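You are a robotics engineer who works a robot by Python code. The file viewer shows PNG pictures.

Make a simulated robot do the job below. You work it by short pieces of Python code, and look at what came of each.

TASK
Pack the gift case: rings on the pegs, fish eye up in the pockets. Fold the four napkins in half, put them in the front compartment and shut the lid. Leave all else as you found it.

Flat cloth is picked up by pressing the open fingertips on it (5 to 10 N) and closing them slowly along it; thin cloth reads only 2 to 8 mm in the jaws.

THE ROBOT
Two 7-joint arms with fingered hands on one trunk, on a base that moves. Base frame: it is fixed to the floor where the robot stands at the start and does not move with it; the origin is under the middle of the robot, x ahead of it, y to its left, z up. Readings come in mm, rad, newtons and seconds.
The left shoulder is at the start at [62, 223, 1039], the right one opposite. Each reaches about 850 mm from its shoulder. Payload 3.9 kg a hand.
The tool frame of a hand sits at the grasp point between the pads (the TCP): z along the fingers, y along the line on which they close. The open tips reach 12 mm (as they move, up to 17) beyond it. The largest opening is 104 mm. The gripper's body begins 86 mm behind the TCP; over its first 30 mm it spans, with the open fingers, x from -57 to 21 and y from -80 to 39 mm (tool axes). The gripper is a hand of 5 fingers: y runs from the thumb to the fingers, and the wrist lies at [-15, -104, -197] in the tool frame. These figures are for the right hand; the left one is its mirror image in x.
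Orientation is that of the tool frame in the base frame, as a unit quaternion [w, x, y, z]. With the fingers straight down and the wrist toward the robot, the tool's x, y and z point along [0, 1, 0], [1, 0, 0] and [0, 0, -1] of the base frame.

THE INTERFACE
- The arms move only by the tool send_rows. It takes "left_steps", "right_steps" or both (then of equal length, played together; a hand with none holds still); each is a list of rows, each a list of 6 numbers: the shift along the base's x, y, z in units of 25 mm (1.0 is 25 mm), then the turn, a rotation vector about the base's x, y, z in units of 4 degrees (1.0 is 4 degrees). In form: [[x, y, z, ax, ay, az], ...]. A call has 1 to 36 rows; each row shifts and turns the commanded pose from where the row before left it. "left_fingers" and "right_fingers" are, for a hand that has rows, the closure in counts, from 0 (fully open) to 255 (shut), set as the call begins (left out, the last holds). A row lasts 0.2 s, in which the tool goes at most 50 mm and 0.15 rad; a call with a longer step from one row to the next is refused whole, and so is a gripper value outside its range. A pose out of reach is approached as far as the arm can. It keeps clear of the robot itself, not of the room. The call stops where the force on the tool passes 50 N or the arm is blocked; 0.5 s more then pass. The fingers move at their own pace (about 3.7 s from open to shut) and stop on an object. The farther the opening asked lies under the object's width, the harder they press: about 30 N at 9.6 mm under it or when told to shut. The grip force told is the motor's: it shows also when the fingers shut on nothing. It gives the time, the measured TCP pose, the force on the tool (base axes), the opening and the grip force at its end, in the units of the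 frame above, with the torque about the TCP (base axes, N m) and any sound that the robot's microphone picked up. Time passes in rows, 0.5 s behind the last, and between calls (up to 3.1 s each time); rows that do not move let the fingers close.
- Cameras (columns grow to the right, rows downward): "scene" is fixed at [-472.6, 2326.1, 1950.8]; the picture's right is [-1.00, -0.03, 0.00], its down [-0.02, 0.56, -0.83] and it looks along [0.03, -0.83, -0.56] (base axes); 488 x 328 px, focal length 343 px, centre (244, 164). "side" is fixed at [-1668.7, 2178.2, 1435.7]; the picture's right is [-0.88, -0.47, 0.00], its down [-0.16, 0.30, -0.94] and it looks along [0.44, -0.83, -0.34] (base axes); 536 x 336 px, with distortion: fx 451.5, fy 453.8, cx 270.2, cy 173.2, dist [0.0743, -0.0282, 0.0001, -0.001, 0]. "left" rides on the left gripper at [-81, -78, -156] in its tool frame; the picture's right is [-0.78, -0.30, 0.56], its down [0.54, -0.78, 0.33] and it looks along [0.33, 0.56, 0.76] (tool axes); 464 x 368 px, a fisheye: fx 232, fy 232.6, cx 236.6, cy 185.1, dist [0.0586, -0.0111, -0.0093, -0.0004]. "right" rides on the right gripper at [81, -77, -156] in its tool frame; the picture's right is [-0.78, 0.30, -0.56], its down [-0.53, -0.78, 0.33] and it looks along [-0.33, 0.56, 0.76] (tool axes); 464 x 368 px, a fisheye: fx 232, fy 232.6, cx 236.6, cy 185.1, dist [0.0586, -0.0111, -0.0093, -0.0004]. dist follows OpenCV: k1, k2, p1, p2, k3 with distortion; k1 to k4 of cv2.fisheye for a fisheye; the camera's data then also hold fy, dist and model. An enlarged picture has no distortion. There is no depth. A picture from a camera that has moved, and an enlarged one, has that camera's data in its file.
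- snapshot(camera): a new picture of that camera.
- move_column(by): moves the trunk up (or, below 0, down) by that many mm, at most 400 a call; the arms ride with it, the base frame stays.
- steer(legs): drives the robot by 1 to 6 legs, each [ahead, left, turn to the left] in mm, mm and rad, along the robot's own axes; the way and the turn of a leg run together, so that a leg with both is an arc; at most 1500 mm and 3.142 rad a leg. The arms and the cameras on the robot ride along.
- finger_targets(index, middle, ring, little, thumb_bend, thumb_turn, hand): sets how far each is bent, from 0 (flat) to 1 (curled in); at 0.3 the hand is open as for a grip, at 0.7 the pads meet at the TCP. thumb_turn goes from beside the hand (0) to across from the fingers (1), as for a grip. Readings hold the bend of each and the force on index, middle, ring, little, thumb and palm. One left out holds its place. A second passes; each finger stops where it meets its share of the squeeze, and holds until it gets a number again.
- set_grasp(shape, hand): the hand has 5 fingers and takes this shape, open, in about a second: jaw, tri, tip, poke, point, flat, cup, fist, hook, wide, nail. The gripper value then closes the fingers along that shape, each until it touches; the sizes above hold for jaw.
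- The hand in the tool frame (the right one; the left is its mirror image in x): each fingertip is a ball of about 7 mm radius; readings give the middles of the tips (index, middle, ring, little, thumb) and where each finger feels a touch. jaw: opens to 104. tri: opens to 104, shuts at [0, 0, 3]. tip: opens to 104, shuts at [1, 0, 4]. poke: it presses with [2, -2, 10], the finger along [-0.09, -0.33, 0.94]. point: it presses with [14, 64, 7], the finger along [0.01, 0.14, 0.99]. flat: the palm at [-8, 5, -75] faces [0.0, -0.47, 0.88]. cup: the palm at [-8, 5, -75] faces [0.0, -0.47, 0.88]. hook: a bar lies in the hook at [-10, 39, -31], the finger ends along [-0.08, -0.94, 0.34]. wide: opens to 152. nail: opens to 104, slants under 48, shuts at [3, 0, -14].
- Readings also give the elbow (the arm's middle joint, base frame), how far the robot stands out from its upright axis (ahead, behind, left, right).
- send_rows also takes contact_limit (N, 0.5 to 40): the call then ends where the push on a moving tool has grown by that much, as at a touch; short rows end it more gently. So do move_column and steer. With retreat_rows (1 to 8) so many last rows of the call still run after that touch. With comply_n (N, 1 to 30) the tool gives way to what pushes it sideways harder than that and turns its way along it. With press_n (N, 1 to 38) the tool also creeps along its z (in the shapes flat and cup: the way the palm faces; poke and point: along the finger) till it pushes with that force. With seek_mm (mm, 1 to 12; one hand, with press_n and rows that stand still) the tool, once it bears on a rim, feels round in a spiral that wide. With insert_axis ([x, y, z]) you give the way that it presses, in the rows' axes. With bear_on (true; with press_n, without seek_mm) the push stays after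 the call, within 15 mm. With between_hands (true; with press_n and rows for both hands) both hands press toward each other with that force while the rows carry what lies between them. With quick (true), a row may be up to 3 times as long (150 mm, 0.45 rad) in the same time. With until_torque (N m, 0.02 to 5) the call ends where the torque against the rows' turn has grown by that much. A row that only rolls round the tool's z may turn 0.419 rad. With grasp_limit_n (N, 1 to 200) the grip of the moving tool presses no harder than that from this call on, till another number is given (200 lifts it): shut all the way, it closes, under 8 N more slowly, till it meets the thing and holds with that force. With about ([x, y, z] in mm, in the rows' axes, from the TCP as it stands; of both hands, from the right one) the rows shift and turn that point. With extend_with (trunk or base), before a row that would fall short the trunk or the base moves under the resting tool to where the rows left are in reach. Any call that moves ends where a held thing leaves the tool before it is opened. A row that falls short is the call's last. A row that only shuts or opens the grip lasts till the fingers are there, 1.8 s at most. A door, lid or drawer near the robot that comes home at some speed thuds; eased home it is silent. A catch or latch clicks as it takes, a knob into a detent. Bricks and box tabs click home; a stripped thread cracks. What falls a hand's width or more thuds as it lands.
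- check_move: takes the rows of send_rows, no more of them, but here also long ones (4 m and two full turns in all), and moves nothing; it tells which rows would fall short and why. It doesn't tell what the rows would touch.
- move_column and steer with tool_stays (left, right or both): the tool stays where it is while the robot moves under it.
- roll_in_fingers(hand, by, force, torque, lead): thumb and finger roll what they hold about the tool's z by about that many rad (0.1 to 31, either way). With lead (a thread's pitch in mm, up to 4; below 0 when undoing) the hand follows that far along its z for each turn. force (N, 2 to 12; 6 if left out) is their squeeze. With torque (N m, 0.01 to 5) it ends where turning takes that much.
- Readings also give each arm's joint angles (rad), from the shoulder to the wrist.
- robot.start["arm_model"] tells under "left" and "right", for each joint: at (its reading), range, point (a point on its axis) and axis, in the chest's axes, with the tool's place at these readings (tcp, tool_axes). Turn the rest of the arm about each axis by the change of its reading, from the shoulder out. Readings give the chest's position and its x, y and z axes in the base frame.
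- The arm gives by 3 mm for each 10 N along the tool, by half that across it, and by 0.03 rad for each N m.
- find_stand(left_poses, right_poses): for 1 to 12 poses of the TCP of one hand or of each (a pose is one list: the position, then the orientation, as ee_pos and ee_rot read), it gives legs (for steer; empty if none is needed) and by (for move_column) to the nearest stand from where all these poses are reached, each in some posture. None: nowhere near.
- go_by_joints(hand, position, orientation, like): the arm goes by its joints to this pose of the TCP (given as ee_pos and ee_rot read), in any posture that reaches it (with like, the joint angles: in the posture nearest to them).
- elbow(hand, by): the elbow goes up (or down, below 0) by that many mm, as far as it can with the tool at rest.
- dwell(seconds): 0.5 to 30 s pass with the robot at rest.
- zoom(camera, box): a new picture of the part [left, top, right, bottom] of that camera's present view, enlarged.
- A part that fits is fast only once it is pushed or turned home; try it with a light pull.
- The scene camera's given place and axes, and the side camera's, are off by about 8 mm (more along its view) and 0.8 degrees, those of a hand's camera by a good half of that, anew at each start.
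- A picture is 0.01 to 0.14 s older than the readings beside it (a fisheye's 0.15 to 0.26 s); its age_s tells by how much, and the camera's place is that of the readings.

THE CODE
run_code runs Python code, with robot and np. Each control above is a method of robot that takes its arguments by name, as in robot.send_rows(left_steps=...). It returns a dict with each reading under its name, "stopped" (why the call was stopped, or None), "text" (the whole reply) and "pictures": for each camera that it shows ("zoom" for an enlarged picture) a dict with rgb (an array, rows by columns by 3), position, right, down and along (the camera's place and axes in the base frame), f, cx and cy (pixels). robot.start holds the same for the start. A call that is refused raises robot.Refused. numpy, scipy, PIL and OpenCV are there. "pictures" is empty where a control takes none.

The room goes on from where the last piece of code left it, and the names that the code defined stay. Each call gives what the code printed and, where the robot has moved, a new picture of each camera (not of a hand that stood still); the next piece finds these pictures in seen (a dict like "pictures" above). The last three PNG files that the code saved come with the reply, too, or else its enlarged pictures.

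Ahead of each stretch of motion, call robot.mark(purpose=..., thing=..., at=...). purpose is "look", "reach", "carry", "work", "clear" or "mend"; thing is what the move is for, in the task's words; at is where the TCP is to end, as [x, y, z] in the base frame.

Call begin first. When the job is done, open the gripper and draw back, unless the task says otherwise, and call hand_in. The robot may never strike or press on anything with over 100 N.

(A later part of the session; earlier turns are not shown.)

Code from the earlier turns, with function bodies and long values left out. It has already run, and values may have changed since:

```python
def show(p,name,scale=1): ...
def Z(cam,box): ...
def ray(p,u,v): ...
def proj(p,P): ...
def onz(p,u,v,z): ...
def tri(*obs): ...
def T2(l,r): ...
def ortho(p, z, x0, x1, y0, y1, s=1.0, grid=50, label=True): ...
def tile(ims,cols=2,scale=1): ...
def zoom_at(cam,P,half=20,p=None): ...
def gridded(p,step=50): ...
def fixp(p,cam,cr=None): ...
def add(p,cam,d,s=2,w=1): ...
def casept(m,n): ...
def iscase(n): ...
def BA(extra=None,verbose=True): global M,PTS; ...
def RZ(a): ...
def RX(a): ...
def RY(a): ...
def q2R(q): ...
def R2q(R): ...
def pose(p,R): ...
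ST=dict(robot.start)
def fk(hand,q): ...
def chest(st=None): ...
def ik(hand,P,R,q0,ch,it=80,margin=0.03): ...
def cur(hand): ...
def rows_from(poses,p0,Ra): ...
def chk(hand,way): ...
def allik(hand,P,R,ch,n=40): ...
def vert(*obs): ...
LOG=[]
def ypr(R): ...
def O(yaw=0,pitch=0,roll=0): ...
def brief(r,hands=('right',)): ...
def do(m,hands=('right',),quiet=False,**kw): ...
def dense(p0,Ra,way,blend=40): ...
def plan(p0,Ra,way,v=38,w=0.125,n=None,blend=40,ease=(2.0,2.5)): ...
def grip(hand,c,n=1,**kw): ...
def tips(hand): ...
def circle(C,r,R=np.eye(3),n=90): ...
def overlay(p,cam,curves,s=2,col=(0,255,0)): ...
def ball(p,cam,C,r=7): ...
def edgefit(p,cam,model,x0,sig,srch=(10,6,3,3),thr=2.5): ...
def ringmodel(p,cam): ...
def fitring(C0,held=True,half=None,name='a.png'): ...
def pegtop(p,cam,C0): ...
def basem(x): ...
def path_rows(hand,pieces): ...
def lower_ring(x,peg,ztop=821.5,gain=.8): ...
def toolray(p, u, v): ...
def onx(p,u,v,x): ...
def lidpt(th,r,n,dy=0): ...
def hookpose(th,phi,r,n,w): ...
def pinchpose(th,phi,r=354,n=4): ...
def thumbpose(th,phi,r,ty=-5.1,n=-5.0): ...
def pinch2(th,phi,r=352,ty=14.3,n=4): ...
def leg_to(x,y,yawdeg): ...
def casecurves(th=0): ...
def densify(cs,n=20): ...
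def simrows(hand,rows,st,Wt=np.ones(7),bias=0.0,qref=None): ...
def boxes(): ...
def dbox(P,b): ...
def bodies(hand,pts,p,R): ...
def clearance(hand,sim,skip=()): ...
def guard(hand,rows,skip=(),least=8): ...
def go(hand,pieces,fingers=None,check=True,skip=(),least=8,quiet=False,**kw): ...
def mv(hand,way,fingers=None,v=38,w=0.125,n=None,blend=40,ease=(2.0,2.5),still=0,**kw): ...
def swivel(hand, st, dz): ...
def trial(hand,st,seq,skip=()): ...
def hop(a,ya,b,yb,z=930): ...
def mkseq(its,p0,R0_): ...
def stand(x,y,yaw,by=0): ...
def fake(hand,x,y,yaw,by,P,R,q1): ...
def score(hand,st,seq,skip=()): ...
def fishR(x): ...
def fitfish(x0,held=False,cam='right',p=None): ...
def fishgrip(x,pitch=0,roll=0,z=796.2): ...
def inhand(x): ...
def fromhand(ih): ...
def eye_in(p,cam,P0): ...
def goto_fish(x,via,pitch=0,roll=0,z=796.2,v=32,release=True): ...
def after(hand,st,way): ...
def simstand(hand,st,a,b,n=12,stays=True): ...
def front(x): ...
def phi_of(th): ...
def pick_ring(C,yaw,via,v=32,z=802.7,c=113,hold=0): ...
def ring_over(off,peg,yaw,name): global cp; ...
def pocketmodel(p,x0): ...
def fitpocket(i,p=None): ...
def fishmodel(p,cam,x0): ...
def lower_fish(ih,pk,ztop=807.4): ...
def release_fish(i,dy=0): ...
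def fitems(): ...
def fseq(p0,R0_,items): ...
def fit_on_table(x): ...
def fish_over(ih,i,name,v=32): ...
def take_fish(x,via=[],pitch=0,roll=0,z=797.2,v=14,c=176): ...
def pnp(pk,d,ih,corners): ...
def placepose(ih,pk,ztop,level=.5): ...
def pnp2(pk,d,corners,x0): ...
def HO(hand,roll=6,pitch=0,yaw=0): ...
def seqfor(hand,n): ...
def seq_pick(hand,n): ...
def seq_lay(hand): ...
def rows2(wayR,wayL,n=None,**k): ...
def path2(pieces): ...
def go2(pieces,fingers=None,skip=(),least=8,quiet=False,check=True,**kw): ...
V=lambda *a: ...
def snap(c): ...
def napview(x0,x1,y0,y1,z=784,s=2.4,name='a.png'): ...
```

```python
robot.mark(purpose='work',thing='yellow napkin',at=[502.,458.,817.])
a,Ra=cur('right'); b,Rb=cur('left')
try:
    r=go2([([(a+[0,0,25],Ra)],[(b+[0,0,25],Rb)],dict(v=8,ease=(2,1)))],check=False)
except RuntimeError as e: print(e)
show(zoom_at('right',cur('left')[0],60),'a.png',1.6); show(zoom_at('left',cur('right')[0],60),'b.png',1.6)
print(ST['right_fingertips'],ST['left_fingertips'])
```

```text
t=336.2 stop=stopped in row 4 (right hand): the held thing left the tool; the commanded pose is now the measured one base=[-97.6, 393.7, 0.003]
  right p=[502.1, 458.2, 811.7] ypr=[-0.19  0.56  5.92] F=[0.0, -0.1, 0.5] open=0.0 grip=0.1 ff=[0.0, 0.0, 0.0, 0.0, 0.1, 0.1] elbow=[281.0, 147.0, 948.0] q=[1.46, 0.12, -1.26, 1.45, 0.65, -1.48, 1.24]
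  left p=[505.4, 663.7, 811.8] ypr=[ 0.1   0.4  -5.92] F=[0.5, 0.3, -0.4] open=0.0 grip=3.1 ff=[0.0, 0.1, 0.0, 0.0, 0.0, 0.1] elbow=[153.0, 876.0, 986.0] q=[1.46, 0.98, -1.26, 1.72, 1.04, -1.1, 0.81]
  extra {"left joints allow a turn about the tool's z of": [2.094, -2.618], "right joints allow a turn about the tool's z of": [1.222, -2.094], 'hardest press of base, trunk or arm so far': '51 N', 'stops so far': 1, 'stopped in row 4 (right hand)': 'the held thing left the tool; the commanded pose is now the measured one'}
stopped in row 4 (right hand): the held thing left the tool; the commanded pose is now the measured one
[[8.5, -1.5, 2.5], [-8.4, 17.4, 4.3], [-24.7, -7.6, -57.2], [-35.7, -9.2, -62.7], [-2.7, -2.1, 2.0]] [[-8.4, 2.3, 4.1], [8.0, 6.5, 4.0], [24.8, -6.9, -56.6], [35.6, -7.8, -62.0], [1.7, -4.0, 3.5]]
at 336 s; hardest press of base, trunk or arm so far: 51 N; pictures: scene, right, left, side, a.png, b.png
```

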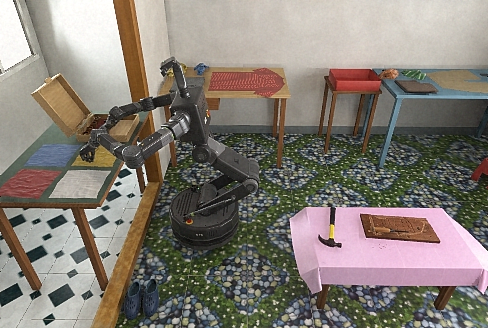

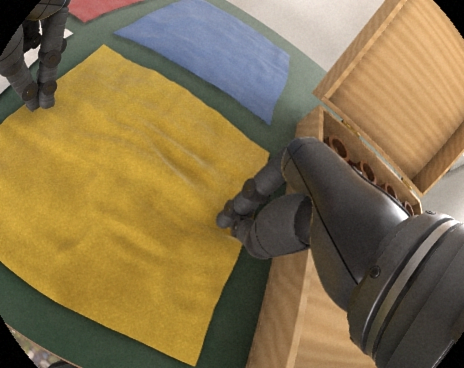

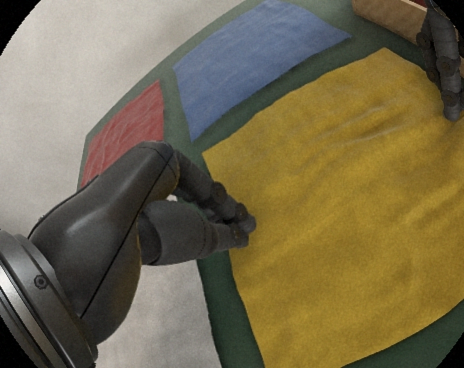

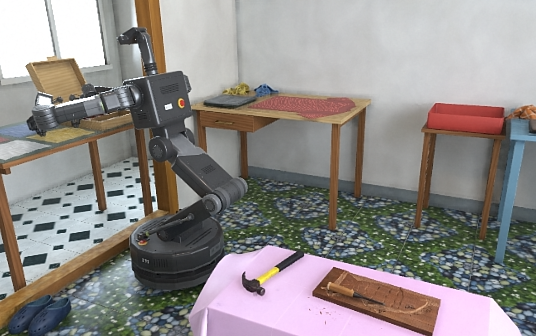

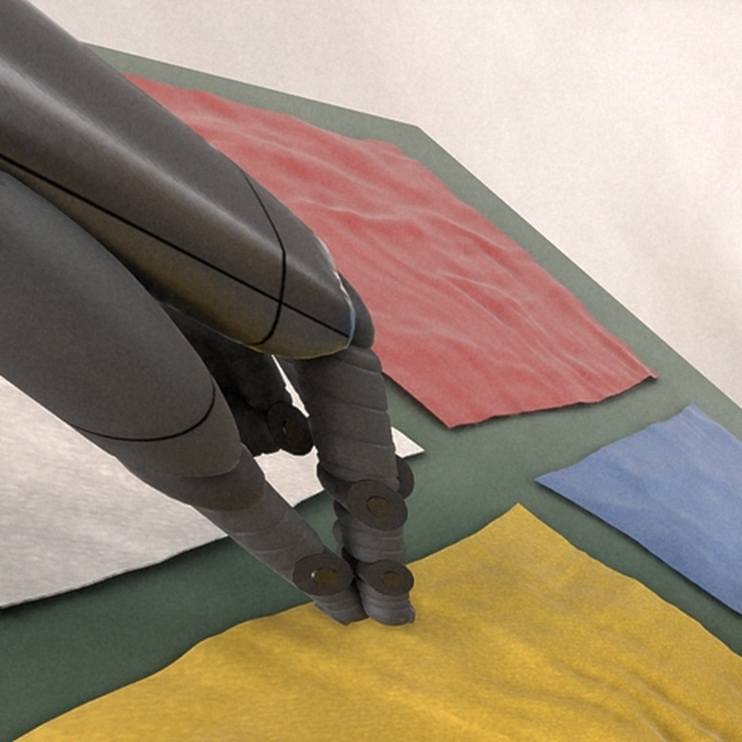

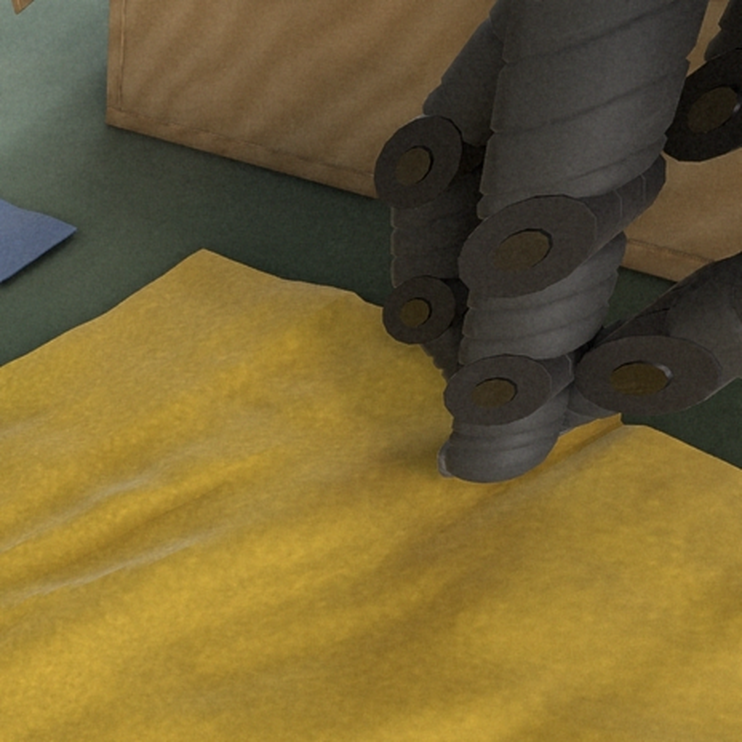

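```python
show(zoom_at('right',cur('right')[0],45),'a.png',1.8); show(zoom_at('left',cur('right')[0],25),'b.png',1.8)
show(zoom_at('side',V(505,560,800),16),'c.png',2)
print(ST['right_bend'],ST['left_bend'])
```

```text
[0.71, 0.62, 0.96, 0.97, 0.7, 1.0] [0.7, 0.7, 0.95, 0.96, 0.7, 1.0]
at 336 s; hardest press of base, trunk or arm so far: 51 N; pictures: a.png, b.png, c.png
```

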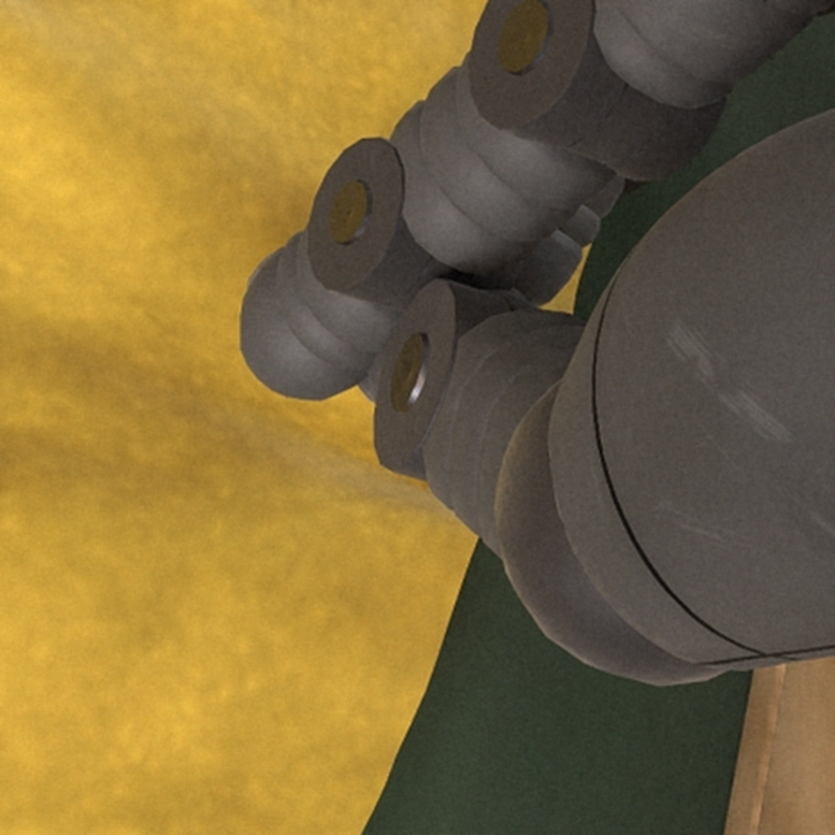

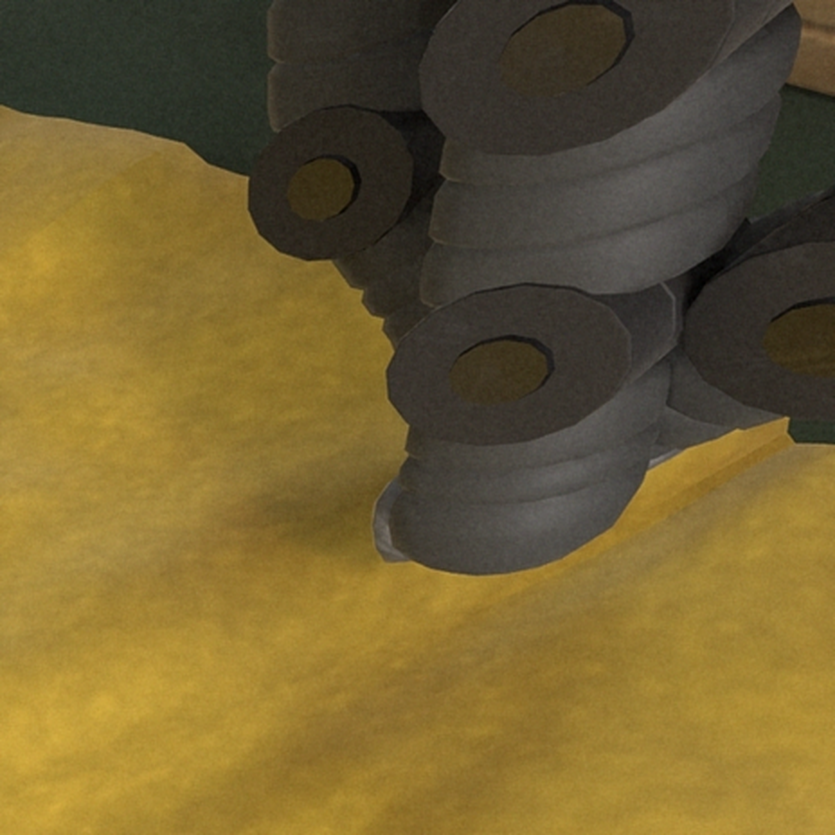

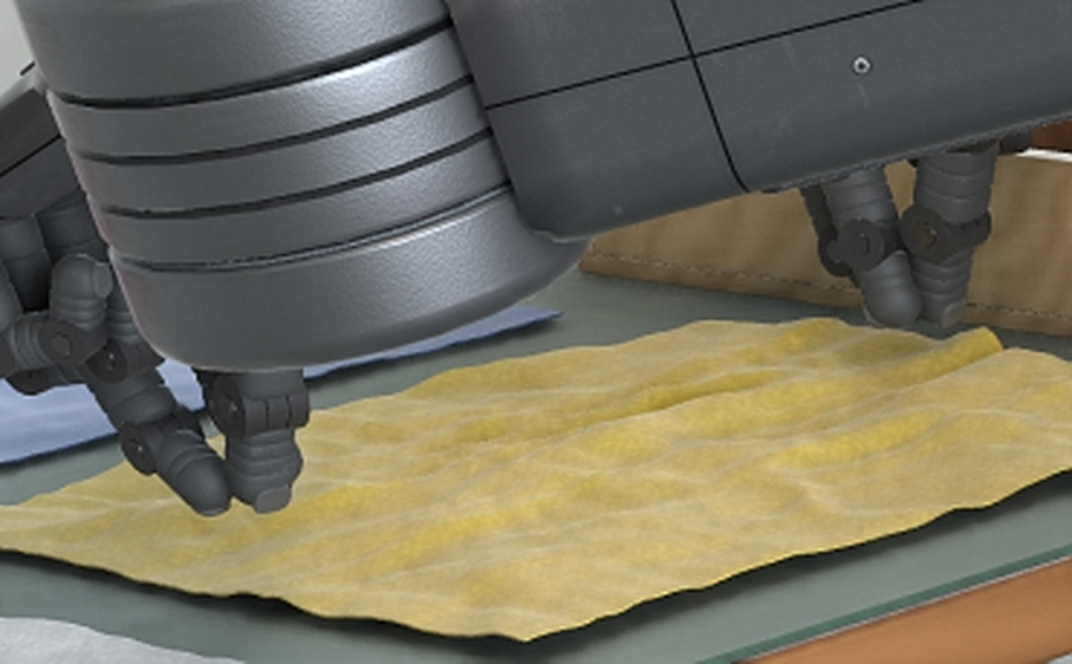

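```python
RR,RL=O(5,0,1.5),O(-5,0,-1.5)
robot.mark(purpose='mend',thing='yellow napkin',at=[502.,458.,793.])
r=go2([([(V(502,457,803),RR)],[(V(505,662,803),RL)],dict(n=9,ease=(1,1.5))),('hold',3)],fingers=60,grasp_limit_n=200,quiet=True)
print(ST['right_fingertips'],ST['left_fingertips'],ST['right_opening'],ST['left_opening'])
r=go2([([(V(502,457,796),RR)],[(V(505,662,795),RL)],dict(n=2,ease=(1,1.5))),('hold',4)],press_n=6,insert_axis=[0,0,-1],check=False)
print(ST['right_fingertips'],ST['left_fingertips'])
show(zoom_at('side',V(505,560,800),16),'c.png',2)
```

```text
clear: [(35, 'palm', 'case', 8), (81, 'palm', 'table', 8), (83, 'wrist', 'case', 11)] elbow-> [284. 152. 950.]
  clear: [(81, 'palm', 'table', 8), (128, 'wrist', 'table', 9), (163, 'cam', 'table', 8)] elbow-> [161. 873. 984.]
  cam gap 66 rows 12
[[9.7, 46.1, 3.6], [-9.1, 46.0, 4.1], [-24.6, -7.3, -56.4], [-36.3, -8.0, -62.0], [0.4, -47.9, 2.7]] [[-9.3, 47.3, 4.1], [9.4, 47.2, 3.9], [25.0, -7.0, -54.5], [35.6, -7.8, -62.0], [-0.5, -47.5, 2.9]] 81.5 79.8
t=340.6 stop=None base=[-97.6, 393.8, 0.003]
  right p=[502.0, 457.6, 792.2] ypr=[4.94 0.39 1.6 ] F=[-0.9, -0.5, 6.4] open=76.5 grip=0.0 ff=[0.1, 0.0, 0.0, 0.0, 0.0, 0.0] elbow=[280.0, 151.0, 944.0] q=[1.45, 0.11, -1.3, 1.41, 0.65, -1.44, 1.14]
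  left p=[505.3, 662.9, 791.0] ypr=[-4.7   0.79 -1.35] F=[-0.8, 1.7, 7.3] open=78.2 grip=0.0 ff=[0.0, 0.0, 0.0, 0.1, 0.0, 0.1] elbow=[157.0, 872.0, 979.0] q=[1.44, 0.96, -1.29, 1.7, 0.99, -1.08, 0.73]
  extra {'left_mean force': [0.0, 0.99, 6.24], 'right_mean force': [-0.59, -0.26, 5.7], "left joints allow a turn about the tool's z of": [2.094, -2.793], "right joints allow a turn about the tool's z of": [1.222, -1.92], 'hardest press of base, trunk or arm so far': '51 N', 'stops so far': 1}
[[9.7, 46.1, 3.6], [-9.2, 46.0, 3.9], [-24.6, -7.3, -56.4], [-36.3, -8.0, -62.0], [-0.3, -48.3, 1.7]] [[-9.3, 47.3, 4.1], [9.1, 45.8, 4.2], [25.0, -7.0, -54.5], [35.6, -7.8, -62.0], [0.3, -48.8, 2.9]]
at 341 s; hardest press of base, trunk or arm so far: 51 N; pictures: scene, right, left, side, c.png
```

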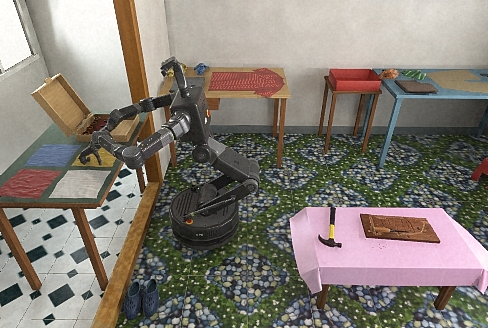

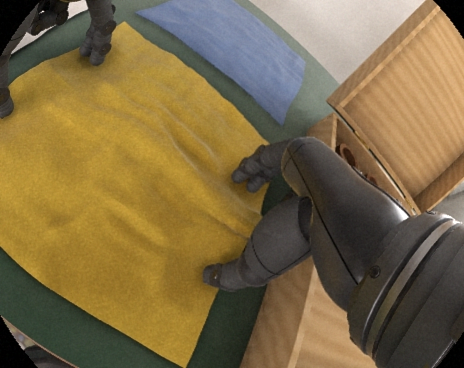

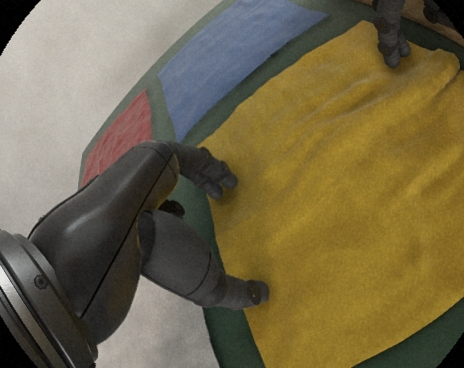

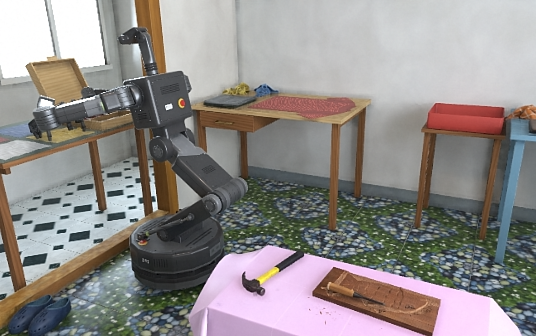

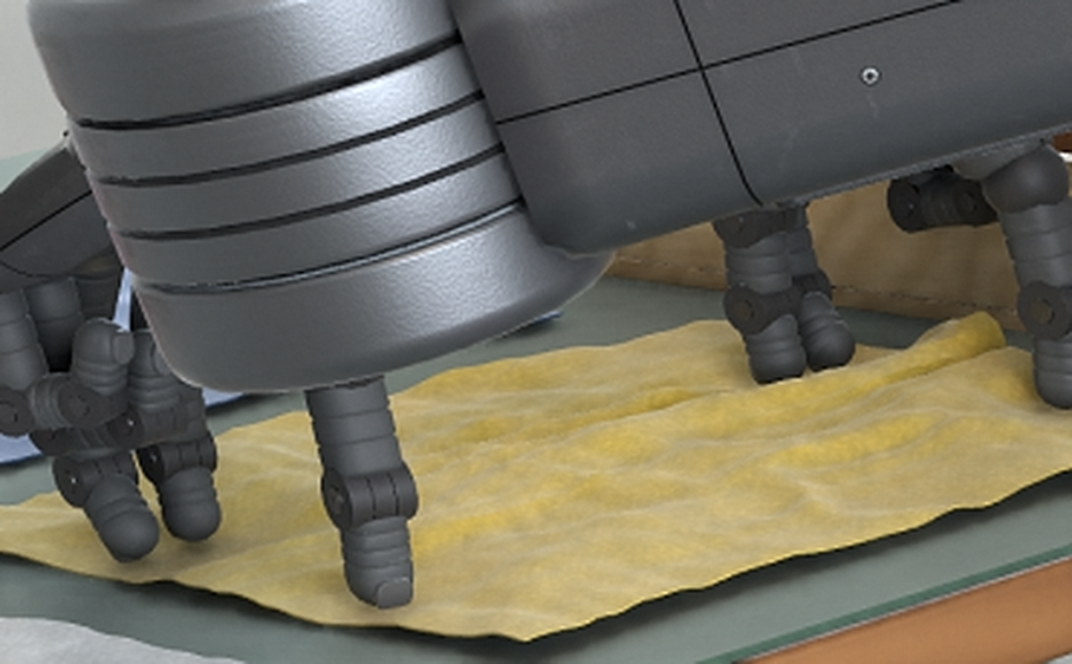

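```python
try: r=go2([('hold',3)],fingers=145,press_n=6,insert_axis=[0,0,-1],check=False)
except RuntimeError as e: print(e)
print(ST['right_fingertips'],ST['left_fingertips'])
show(zoom_at('side',V(505,560,800),16),'c.png',2)
napview(350,660,410,720)
```

```text
t=342.1 stop=stopped in row 3 (left hand): the held thing left the tool; the commanded pose is now the measured one base=[-97.6, 393.7, 0.003]
  right p=[503.3, 457.6, 791.4] ypr=[ 4.95 -0.34  1.56] F=[-0.4, 0.0, 2.0] open=17.8 grip=18.4 ff=[0.0, 0.0, 0.0, 0.0, 0.0, 0.1] elbow=[280.0, 153.0, 944.0] q=[1.45, 0.11, -1.3, 1.4, 0.66, -1.44, 1.13]
  left p=[505.9, 661.6, 791.6] ypr=[-4.78  0.39 -1.61] F=[1.3, 0.2, 5.9] open=46.5 grip=0.1 ff=[0.0, 0.1, 0.0, 0.0, 0.0, 0.0] elbow=[158.0, 871.0, 980.0] q=[1.44, 0.96, -1.29, 1.7, 1.0, -1.08, 0.72]
  extra {'left_mean force': [1.23, 0.32, 2.17], 'right_mean force': [0.32, 0.38, 5.02], "left joints allow a turn about the tool's z of": [2.094, -2.618], "right joints allow a turn about the tool's z of": [1.222, -1.92], 'hardest press of base, trunk or arm so far': '51 N', 'stops so far': 1, 'stopped in row 3 (left hand)': 'the held thing left the tool; the commanded pose is now the measured one'}
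stopped in row 3 (left hand): the held thing left the tool; the commanded pose is now the measured one
[[7.8, 11.9, 2.5], [-8.8, 13.1, 1.1], [-25.1, -6.8, -62.8], [-36.0, -6.5, -67.9], [2.4, -2.4, -2.2]] [[-9.2, 37.3, 4.3], [9.1, 29.3, 3.9], [24.0, -7.3, -55.3], [35.6, -7.8, -62.0], [0.0, -28.8, 3.2]]
at 343 s; hardest press of base, trunk or arm so far: 51 N; pictures: scene, right, left, side, c.png, a.png
```

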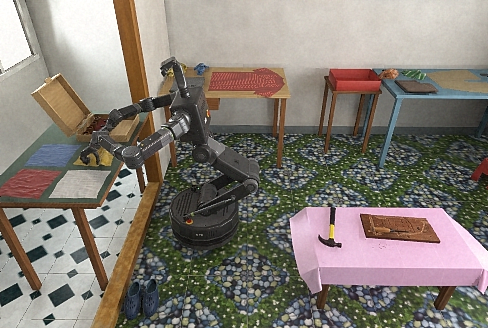

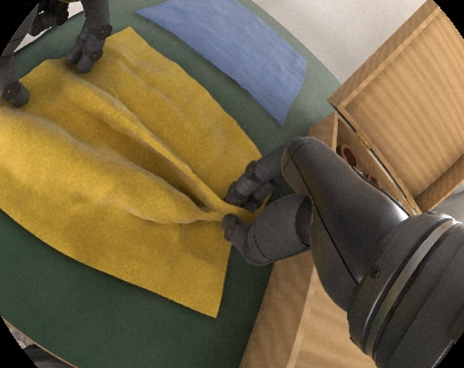

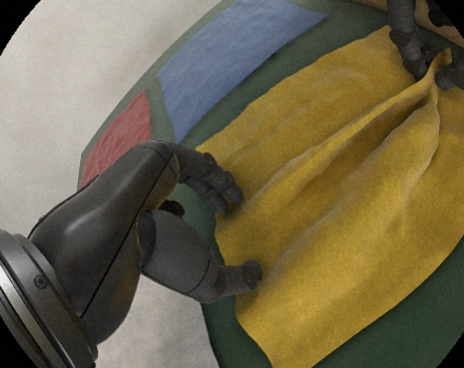

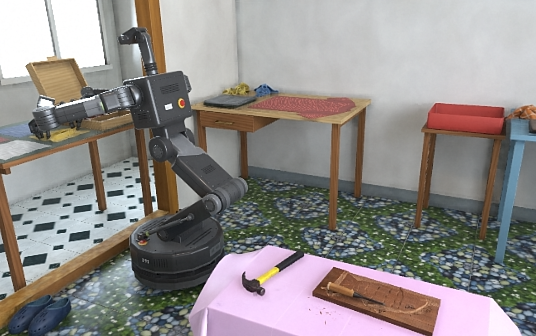

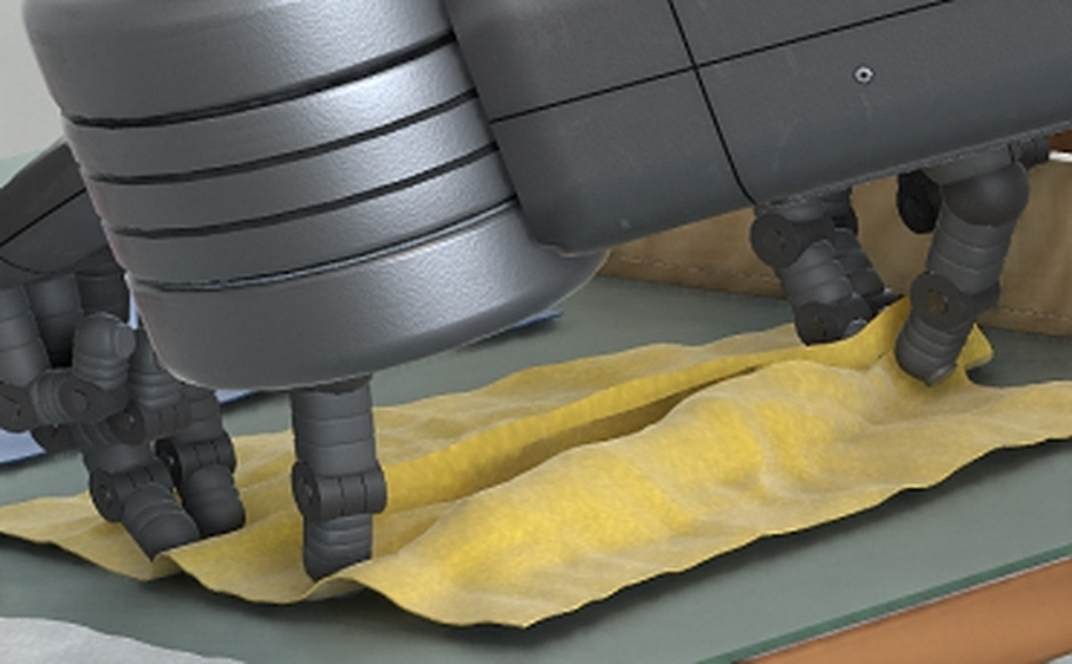

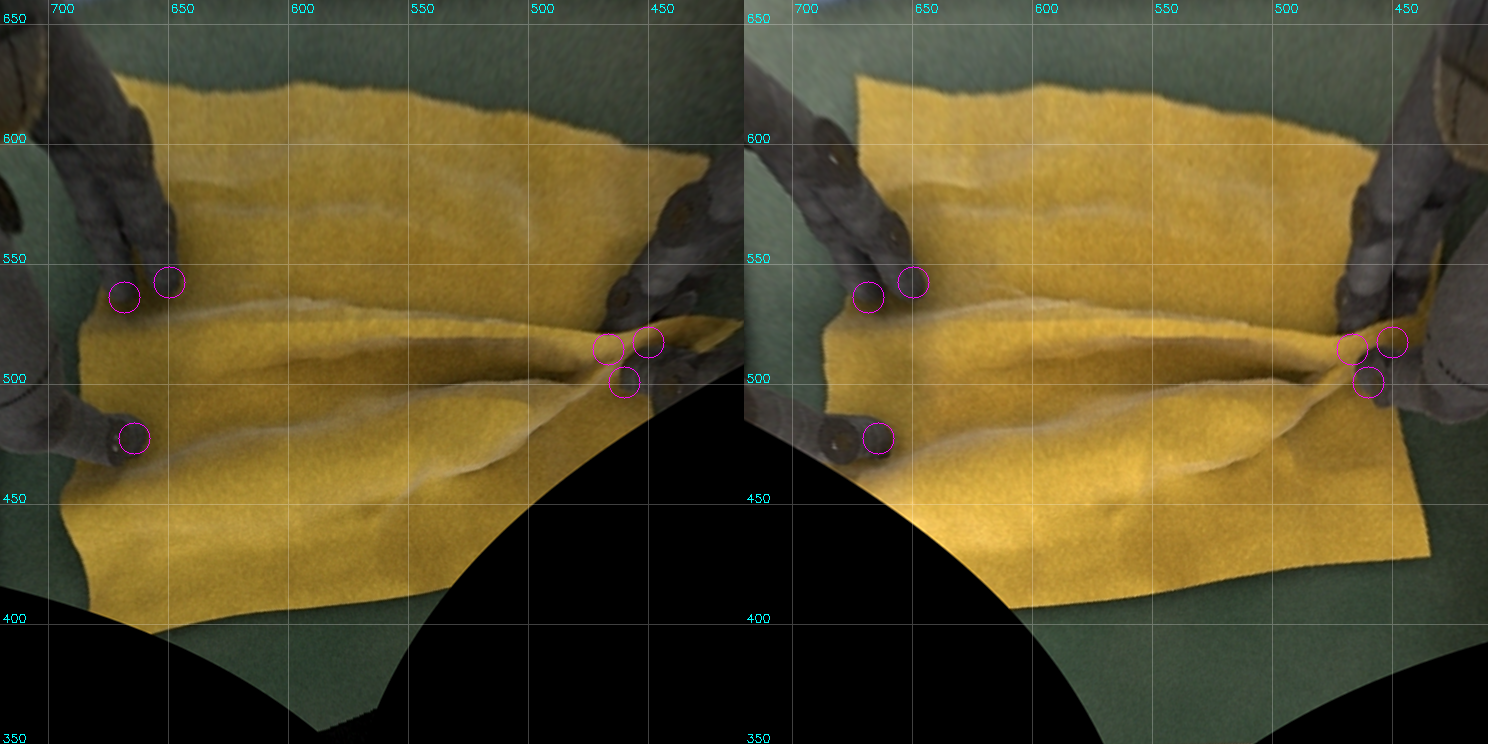

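```python
try:
    r=go('left',[('hold',2)],press_n=7,insert_axis=[0,0,-1],check=False,quiet=True)
    r=go('left',[('hold',3)],fingers=255,press_n=7,insert_axis=[0,0,-1],check=False)
except RuntimeError as e: print(e)
print(ST['right_fingertips'],ST['left_fingertips'],ST['right_finger_force'],ST['right_opening'])
show(zoom_at('side',V(505,560,800),16),'c.png',2)
napview(350,660,410,720)
```

```text
t=346.9 stop=None base=[-97.6, 393.8, 0.003]
  left p=[505.5, 662.3, 788.7] ypr=[-4.78  0.47 -1.52] F=[0.3, 1.3, 5.7] open=5.0 grip=30.2 ff=[0.0, 0.0, 0.1, 0.1, 0.0, 0.0] elbow=[157.0, 871.0, 978.0] q=[1.43, 0.96, -1.29, 1.7, 1.0, -1.08, 0.73]
  extra {'left_mean force': [0.33, 0.86, 3.3], 'right_mean force': [0.15, -0.13, 3.02], "left joints allow a turn about the tool's z of": [2.094, -2.618], 'hardest press of base, trunk or arm so far': '51 N', 'stops so far': 1}
[[8.5, 7.6, 4.3], [-7.6, 11.8, 2.8], [-24.8, -6.9, -56.5], [-35.7, -7.8, -62.9], [0.0, -9.5, 3.1]] [[-6.9, -5.9, 1.0], [9.0, 10.5, -1.0], [24.7, -7.8, -63.7], [36.2, -6.8, -69.6], [2.7, -1.4, -3.8]] 0.4 6.8
at 347 s; hardest press of base, trunk or arm so far: 51 N; pictures: scene, right, left, side, c.png, a.png
```

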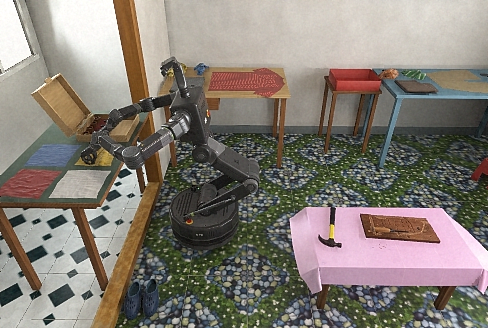

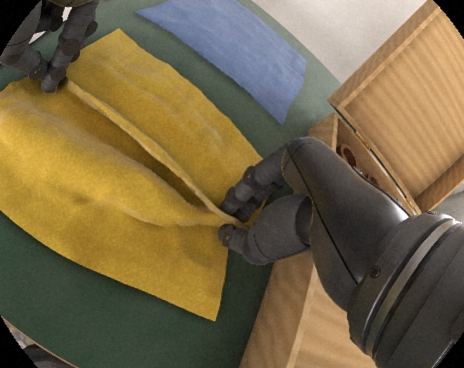

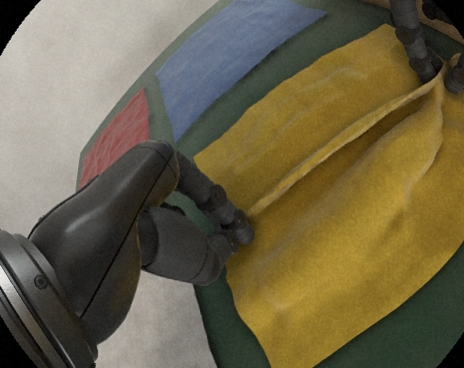

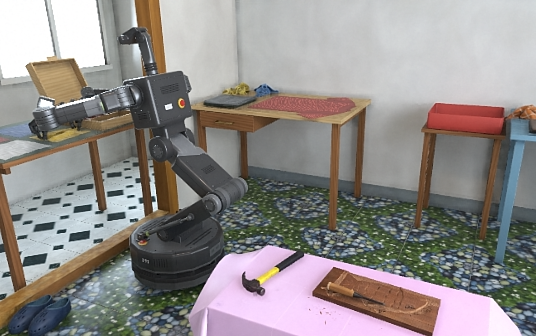

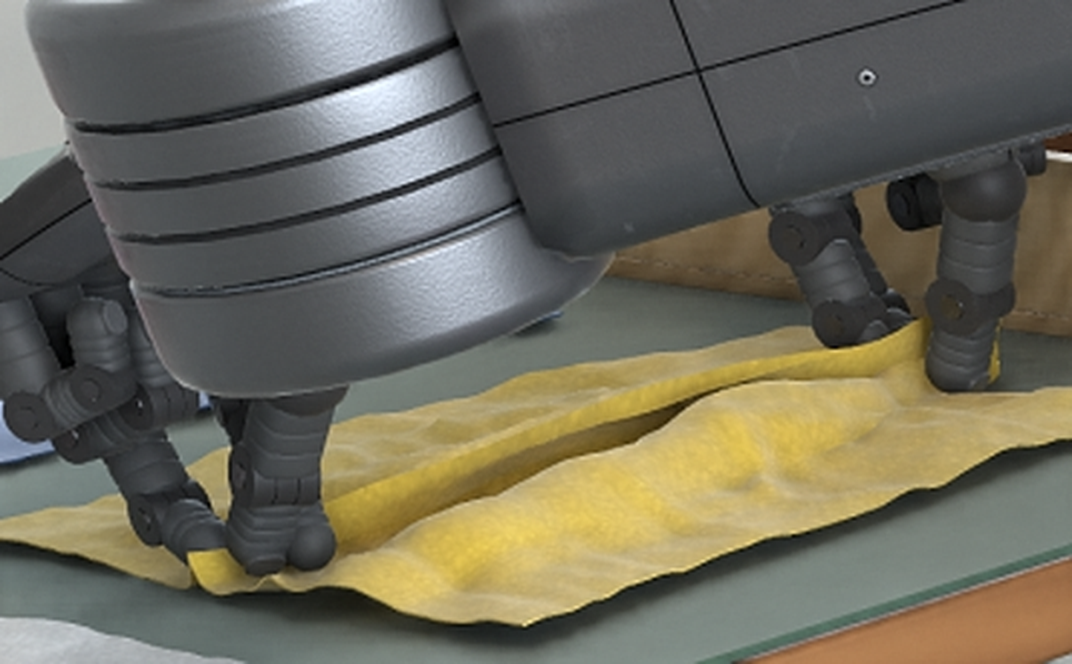

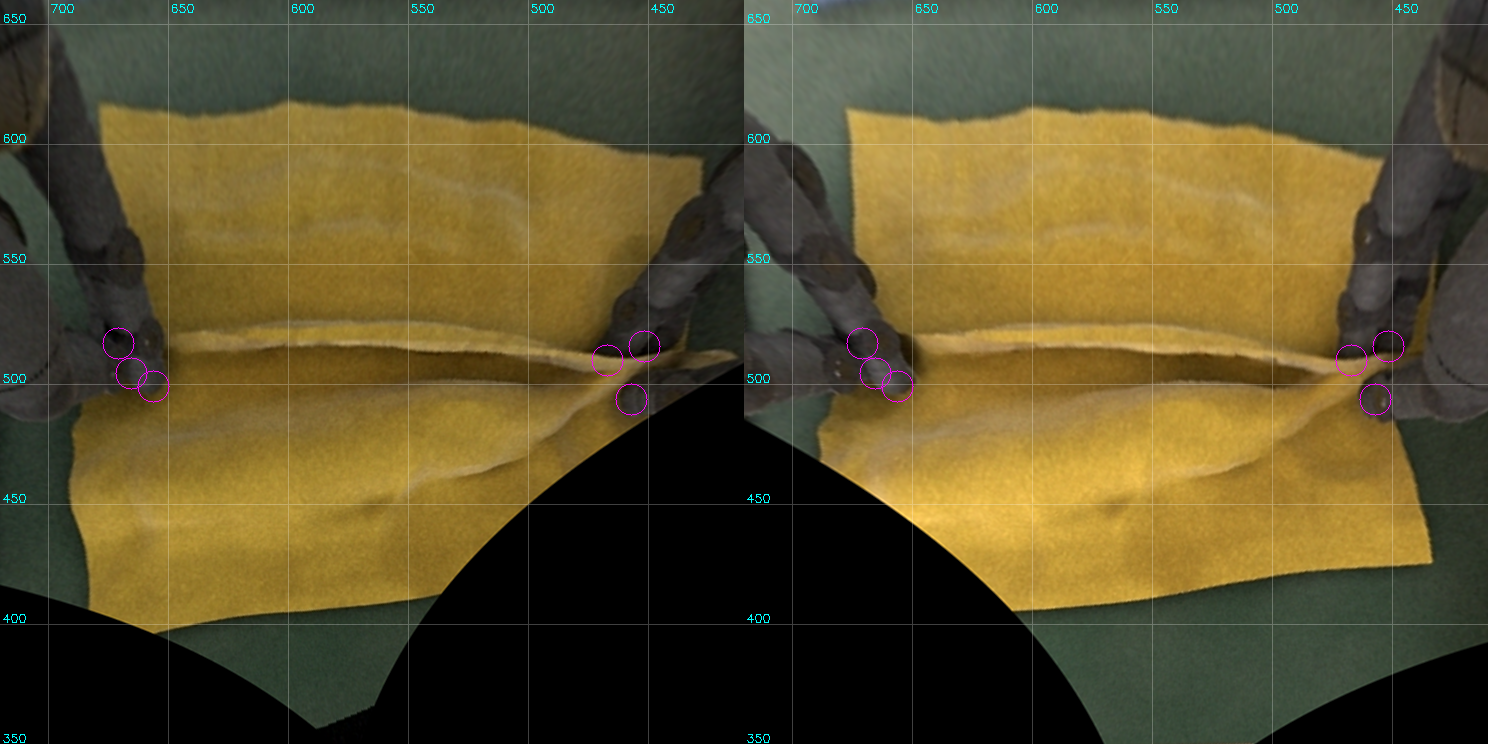

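```python
robot.mark(purpose='work',thing='yellow napkin',at=[503.,458.,845.])
a,Ra=cur('right'); b,Rb=cur('left')
try:
    r=go2([('hold',2),([(V(503,458,842),RR)],[(V(505.5,662,842),RL)],dict(v=12,ease=(2.5,1)))],fingers=255,check=False)
except RuntimeError as e: print(e)
print(ST['right_fingertips'],ST['left_fingertips'])
show(zoom_at('side',V(505,560,820),18),'c.png',2)
show(zoom_at('scene',V(505,600,810),22),'b.png',2)
```

```text
t=349.4 stop=None base=[-97.6, 393.7, 0.003]
  right p=[503.2, 457.8, 840.8] ypr=[4.94 0.06 1.46] F=[-0.2, 0.4, 0.3] open=0.5 grip=29.9 ff=[0.0, 0.0, 0.1, 0.1, 0.0, 0.0] elbow=[286.0, 155.0, 967.0] q=[1.52, 0.1, -1.24, 1.42, 0.7, -1.52, 1.11]
  left p=[505.7, 661.5, 839.2] ypr=[-4.95 -0.34 -1.56] F=[0.3, 0.0, -0.2] open=1.5 grip=30.0 ff=[0.1, 0.0, 0.0, 0.0, 0.1, 0.0] elbow=[163.0, 871.0, 995.0] q=[1.52, 0.96, -1.24, 1.71, 1.08, -1.19, 0.68]
  extra {"left joints allow a turn about the tool's z of": [2.094, -2.618], "right joints allow a turn about the tool's z of": [1.222, -1.92], 'hardest press of base, trunk or arm so far': '51 N', 'stops so far': 1}
[[9.2, 5.5, 4.2], [-10.1, 7.5, 2.0], [-24.5, -5.2, -65.9], [-37.0, -4.5, -69.9], [-1.6, -5.1, 1.4]] [[-6.9, -5.9, 1.0], [9.5, 9.8, 1.8], [24.9, -4.1, -66.5], [37.0, -5.8, -69.6], [1.6, 2.4, -2.6]]
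at 350 s; hardest press of base, trunk or arm so far: 51 N; pictures: scene, right, left, side, c.png, b.png
```

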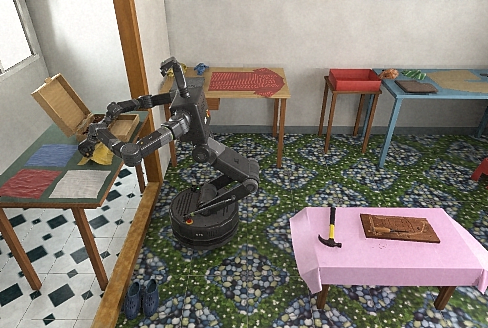

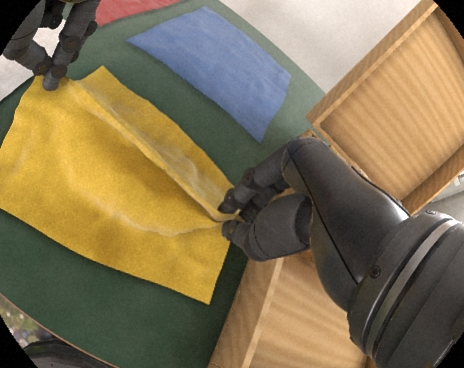

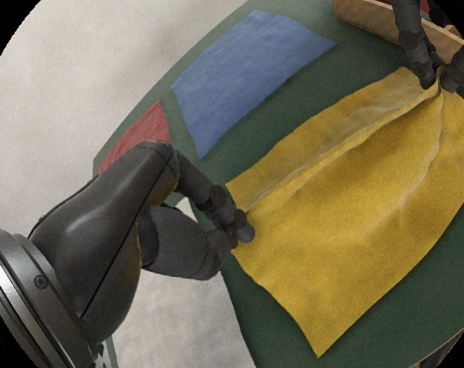

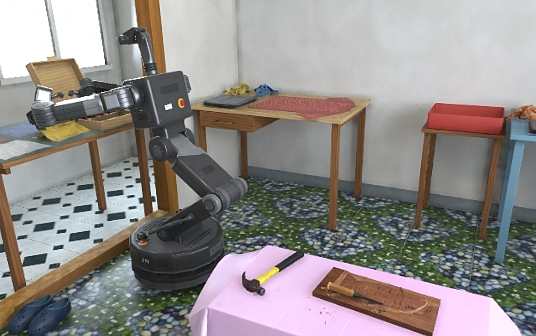

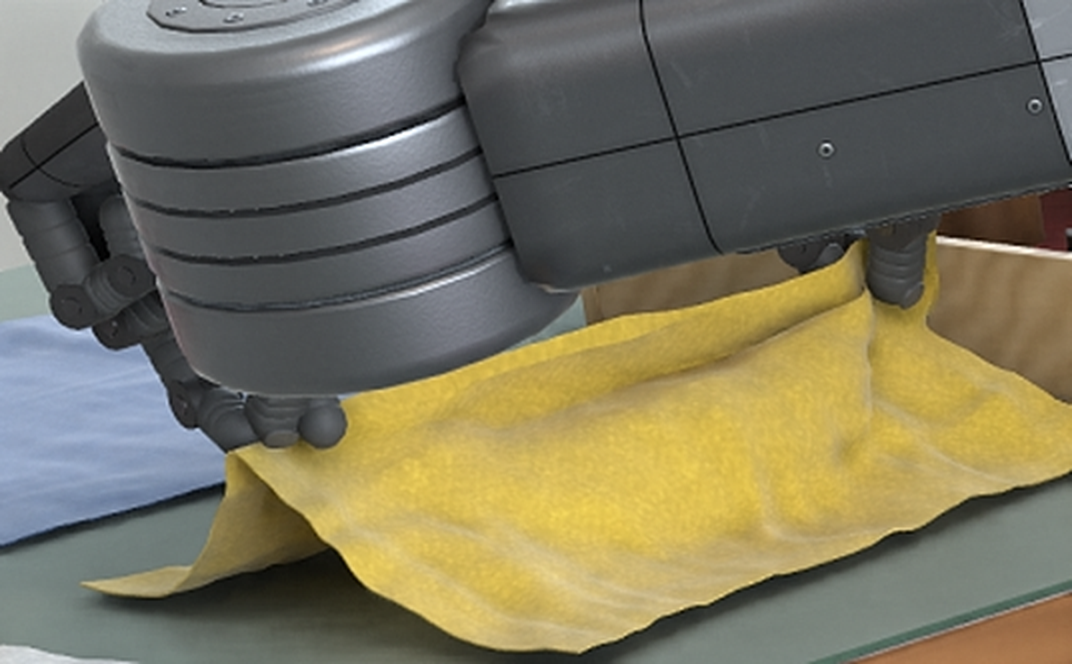

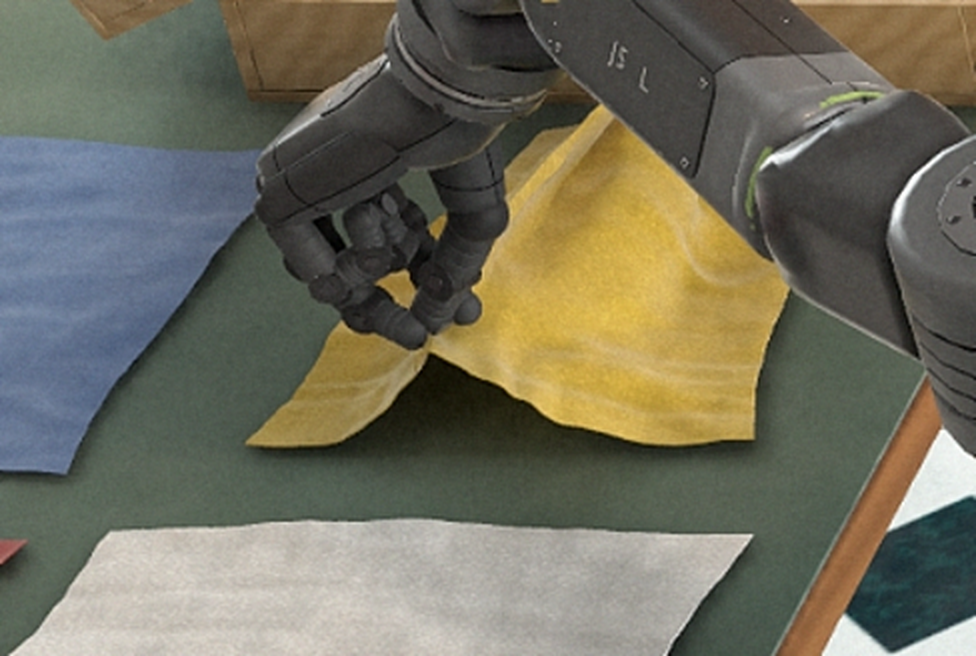

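```python
robot.mark(purpose='work',thing='yellow napkin',at=[520.,458.,975.])
try:
    r=go2([([(V(520,458,975),RR)],[(V(522,661,975),RL)],dict(v=22,ease=(2,2.5)))])
except RuntimeError as e: print(e)
print(ST['right_fingertips'],ST['left_fingertips'])
show(zoom_at('side',V(515,560,900),26),'c.png',2)
show(zoom_at('scene',V(515,600,900),26),'b.png',2)
```

```text
clear: [(76, 'palm', 'case', 0), (101, 'elbow', 'case', 0), (113, 'upper', 'case', 0)] elbow-> [ 296.  181. 1047.]
  clear: [(122, 'palm', 'table', 0), (169, 'wrist', 'table', 0), (196, 'fore', 'table', 0)] elbow-> [ 194.  850. 1048.]
  cam gap 64 rows 9
t=352.1 stop=None base=[-97.6, 393.7, 0.003]
  right p=[520.0, 458.3, 974.4] ypr=[4.94 0.06 1.46] F=[-0.1, 0.2, 0.1] open=0.5 grip=30.4 ff=[0.1, 0.0, 0.0, 0.1, 0.0, 0.0] elbow=[294.0, 179.0, 1047.0] q=[1.76, 0.02, -1.1, 1.24, 0.85, -1.65, 0.96]
  left p=[521.7, 661.0, 975.4] ypr=[-5.43  0.24 -1.61] F=[0.4, 0.1, -0.1] open=1.5 grip=30.0 ff=[0.1, 0.0, 0.0, 0.0, 0.0, 0.0] elbow=[191.0, 850.0, 1049.0] q=[1.77, 0.86, -1.15, 1.55, 1.24, -1.44, 0.56]
  extra {"left joints allow a turn about the tool's z of": [1.745, -2.094], "right joints allow a turn about the tool's z of": [1.047, -1.571], 'hardest press of base, trunk or arm so far': '51 N', 'stops so far': 1}
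[[9.2, 5.5, 4.2], [-10.1, 7.5, 2.0], [-24.5, -5.2, -65.9], [-37.0, -4.5, -69.9], [-1.6, -5.1, 1.4]] [[-6.9, -5.9, 1.0], [9.5, 9.8, 1.8], [24.9, -4.1, -66.5], [37.0, -5.8, -69.6], [1.6, 2.4, -2.6]]
at 353 s; hardest press of base, trunk or arm so far: 51 N; pictures: scene, right, left, side, c.png, b.png
```

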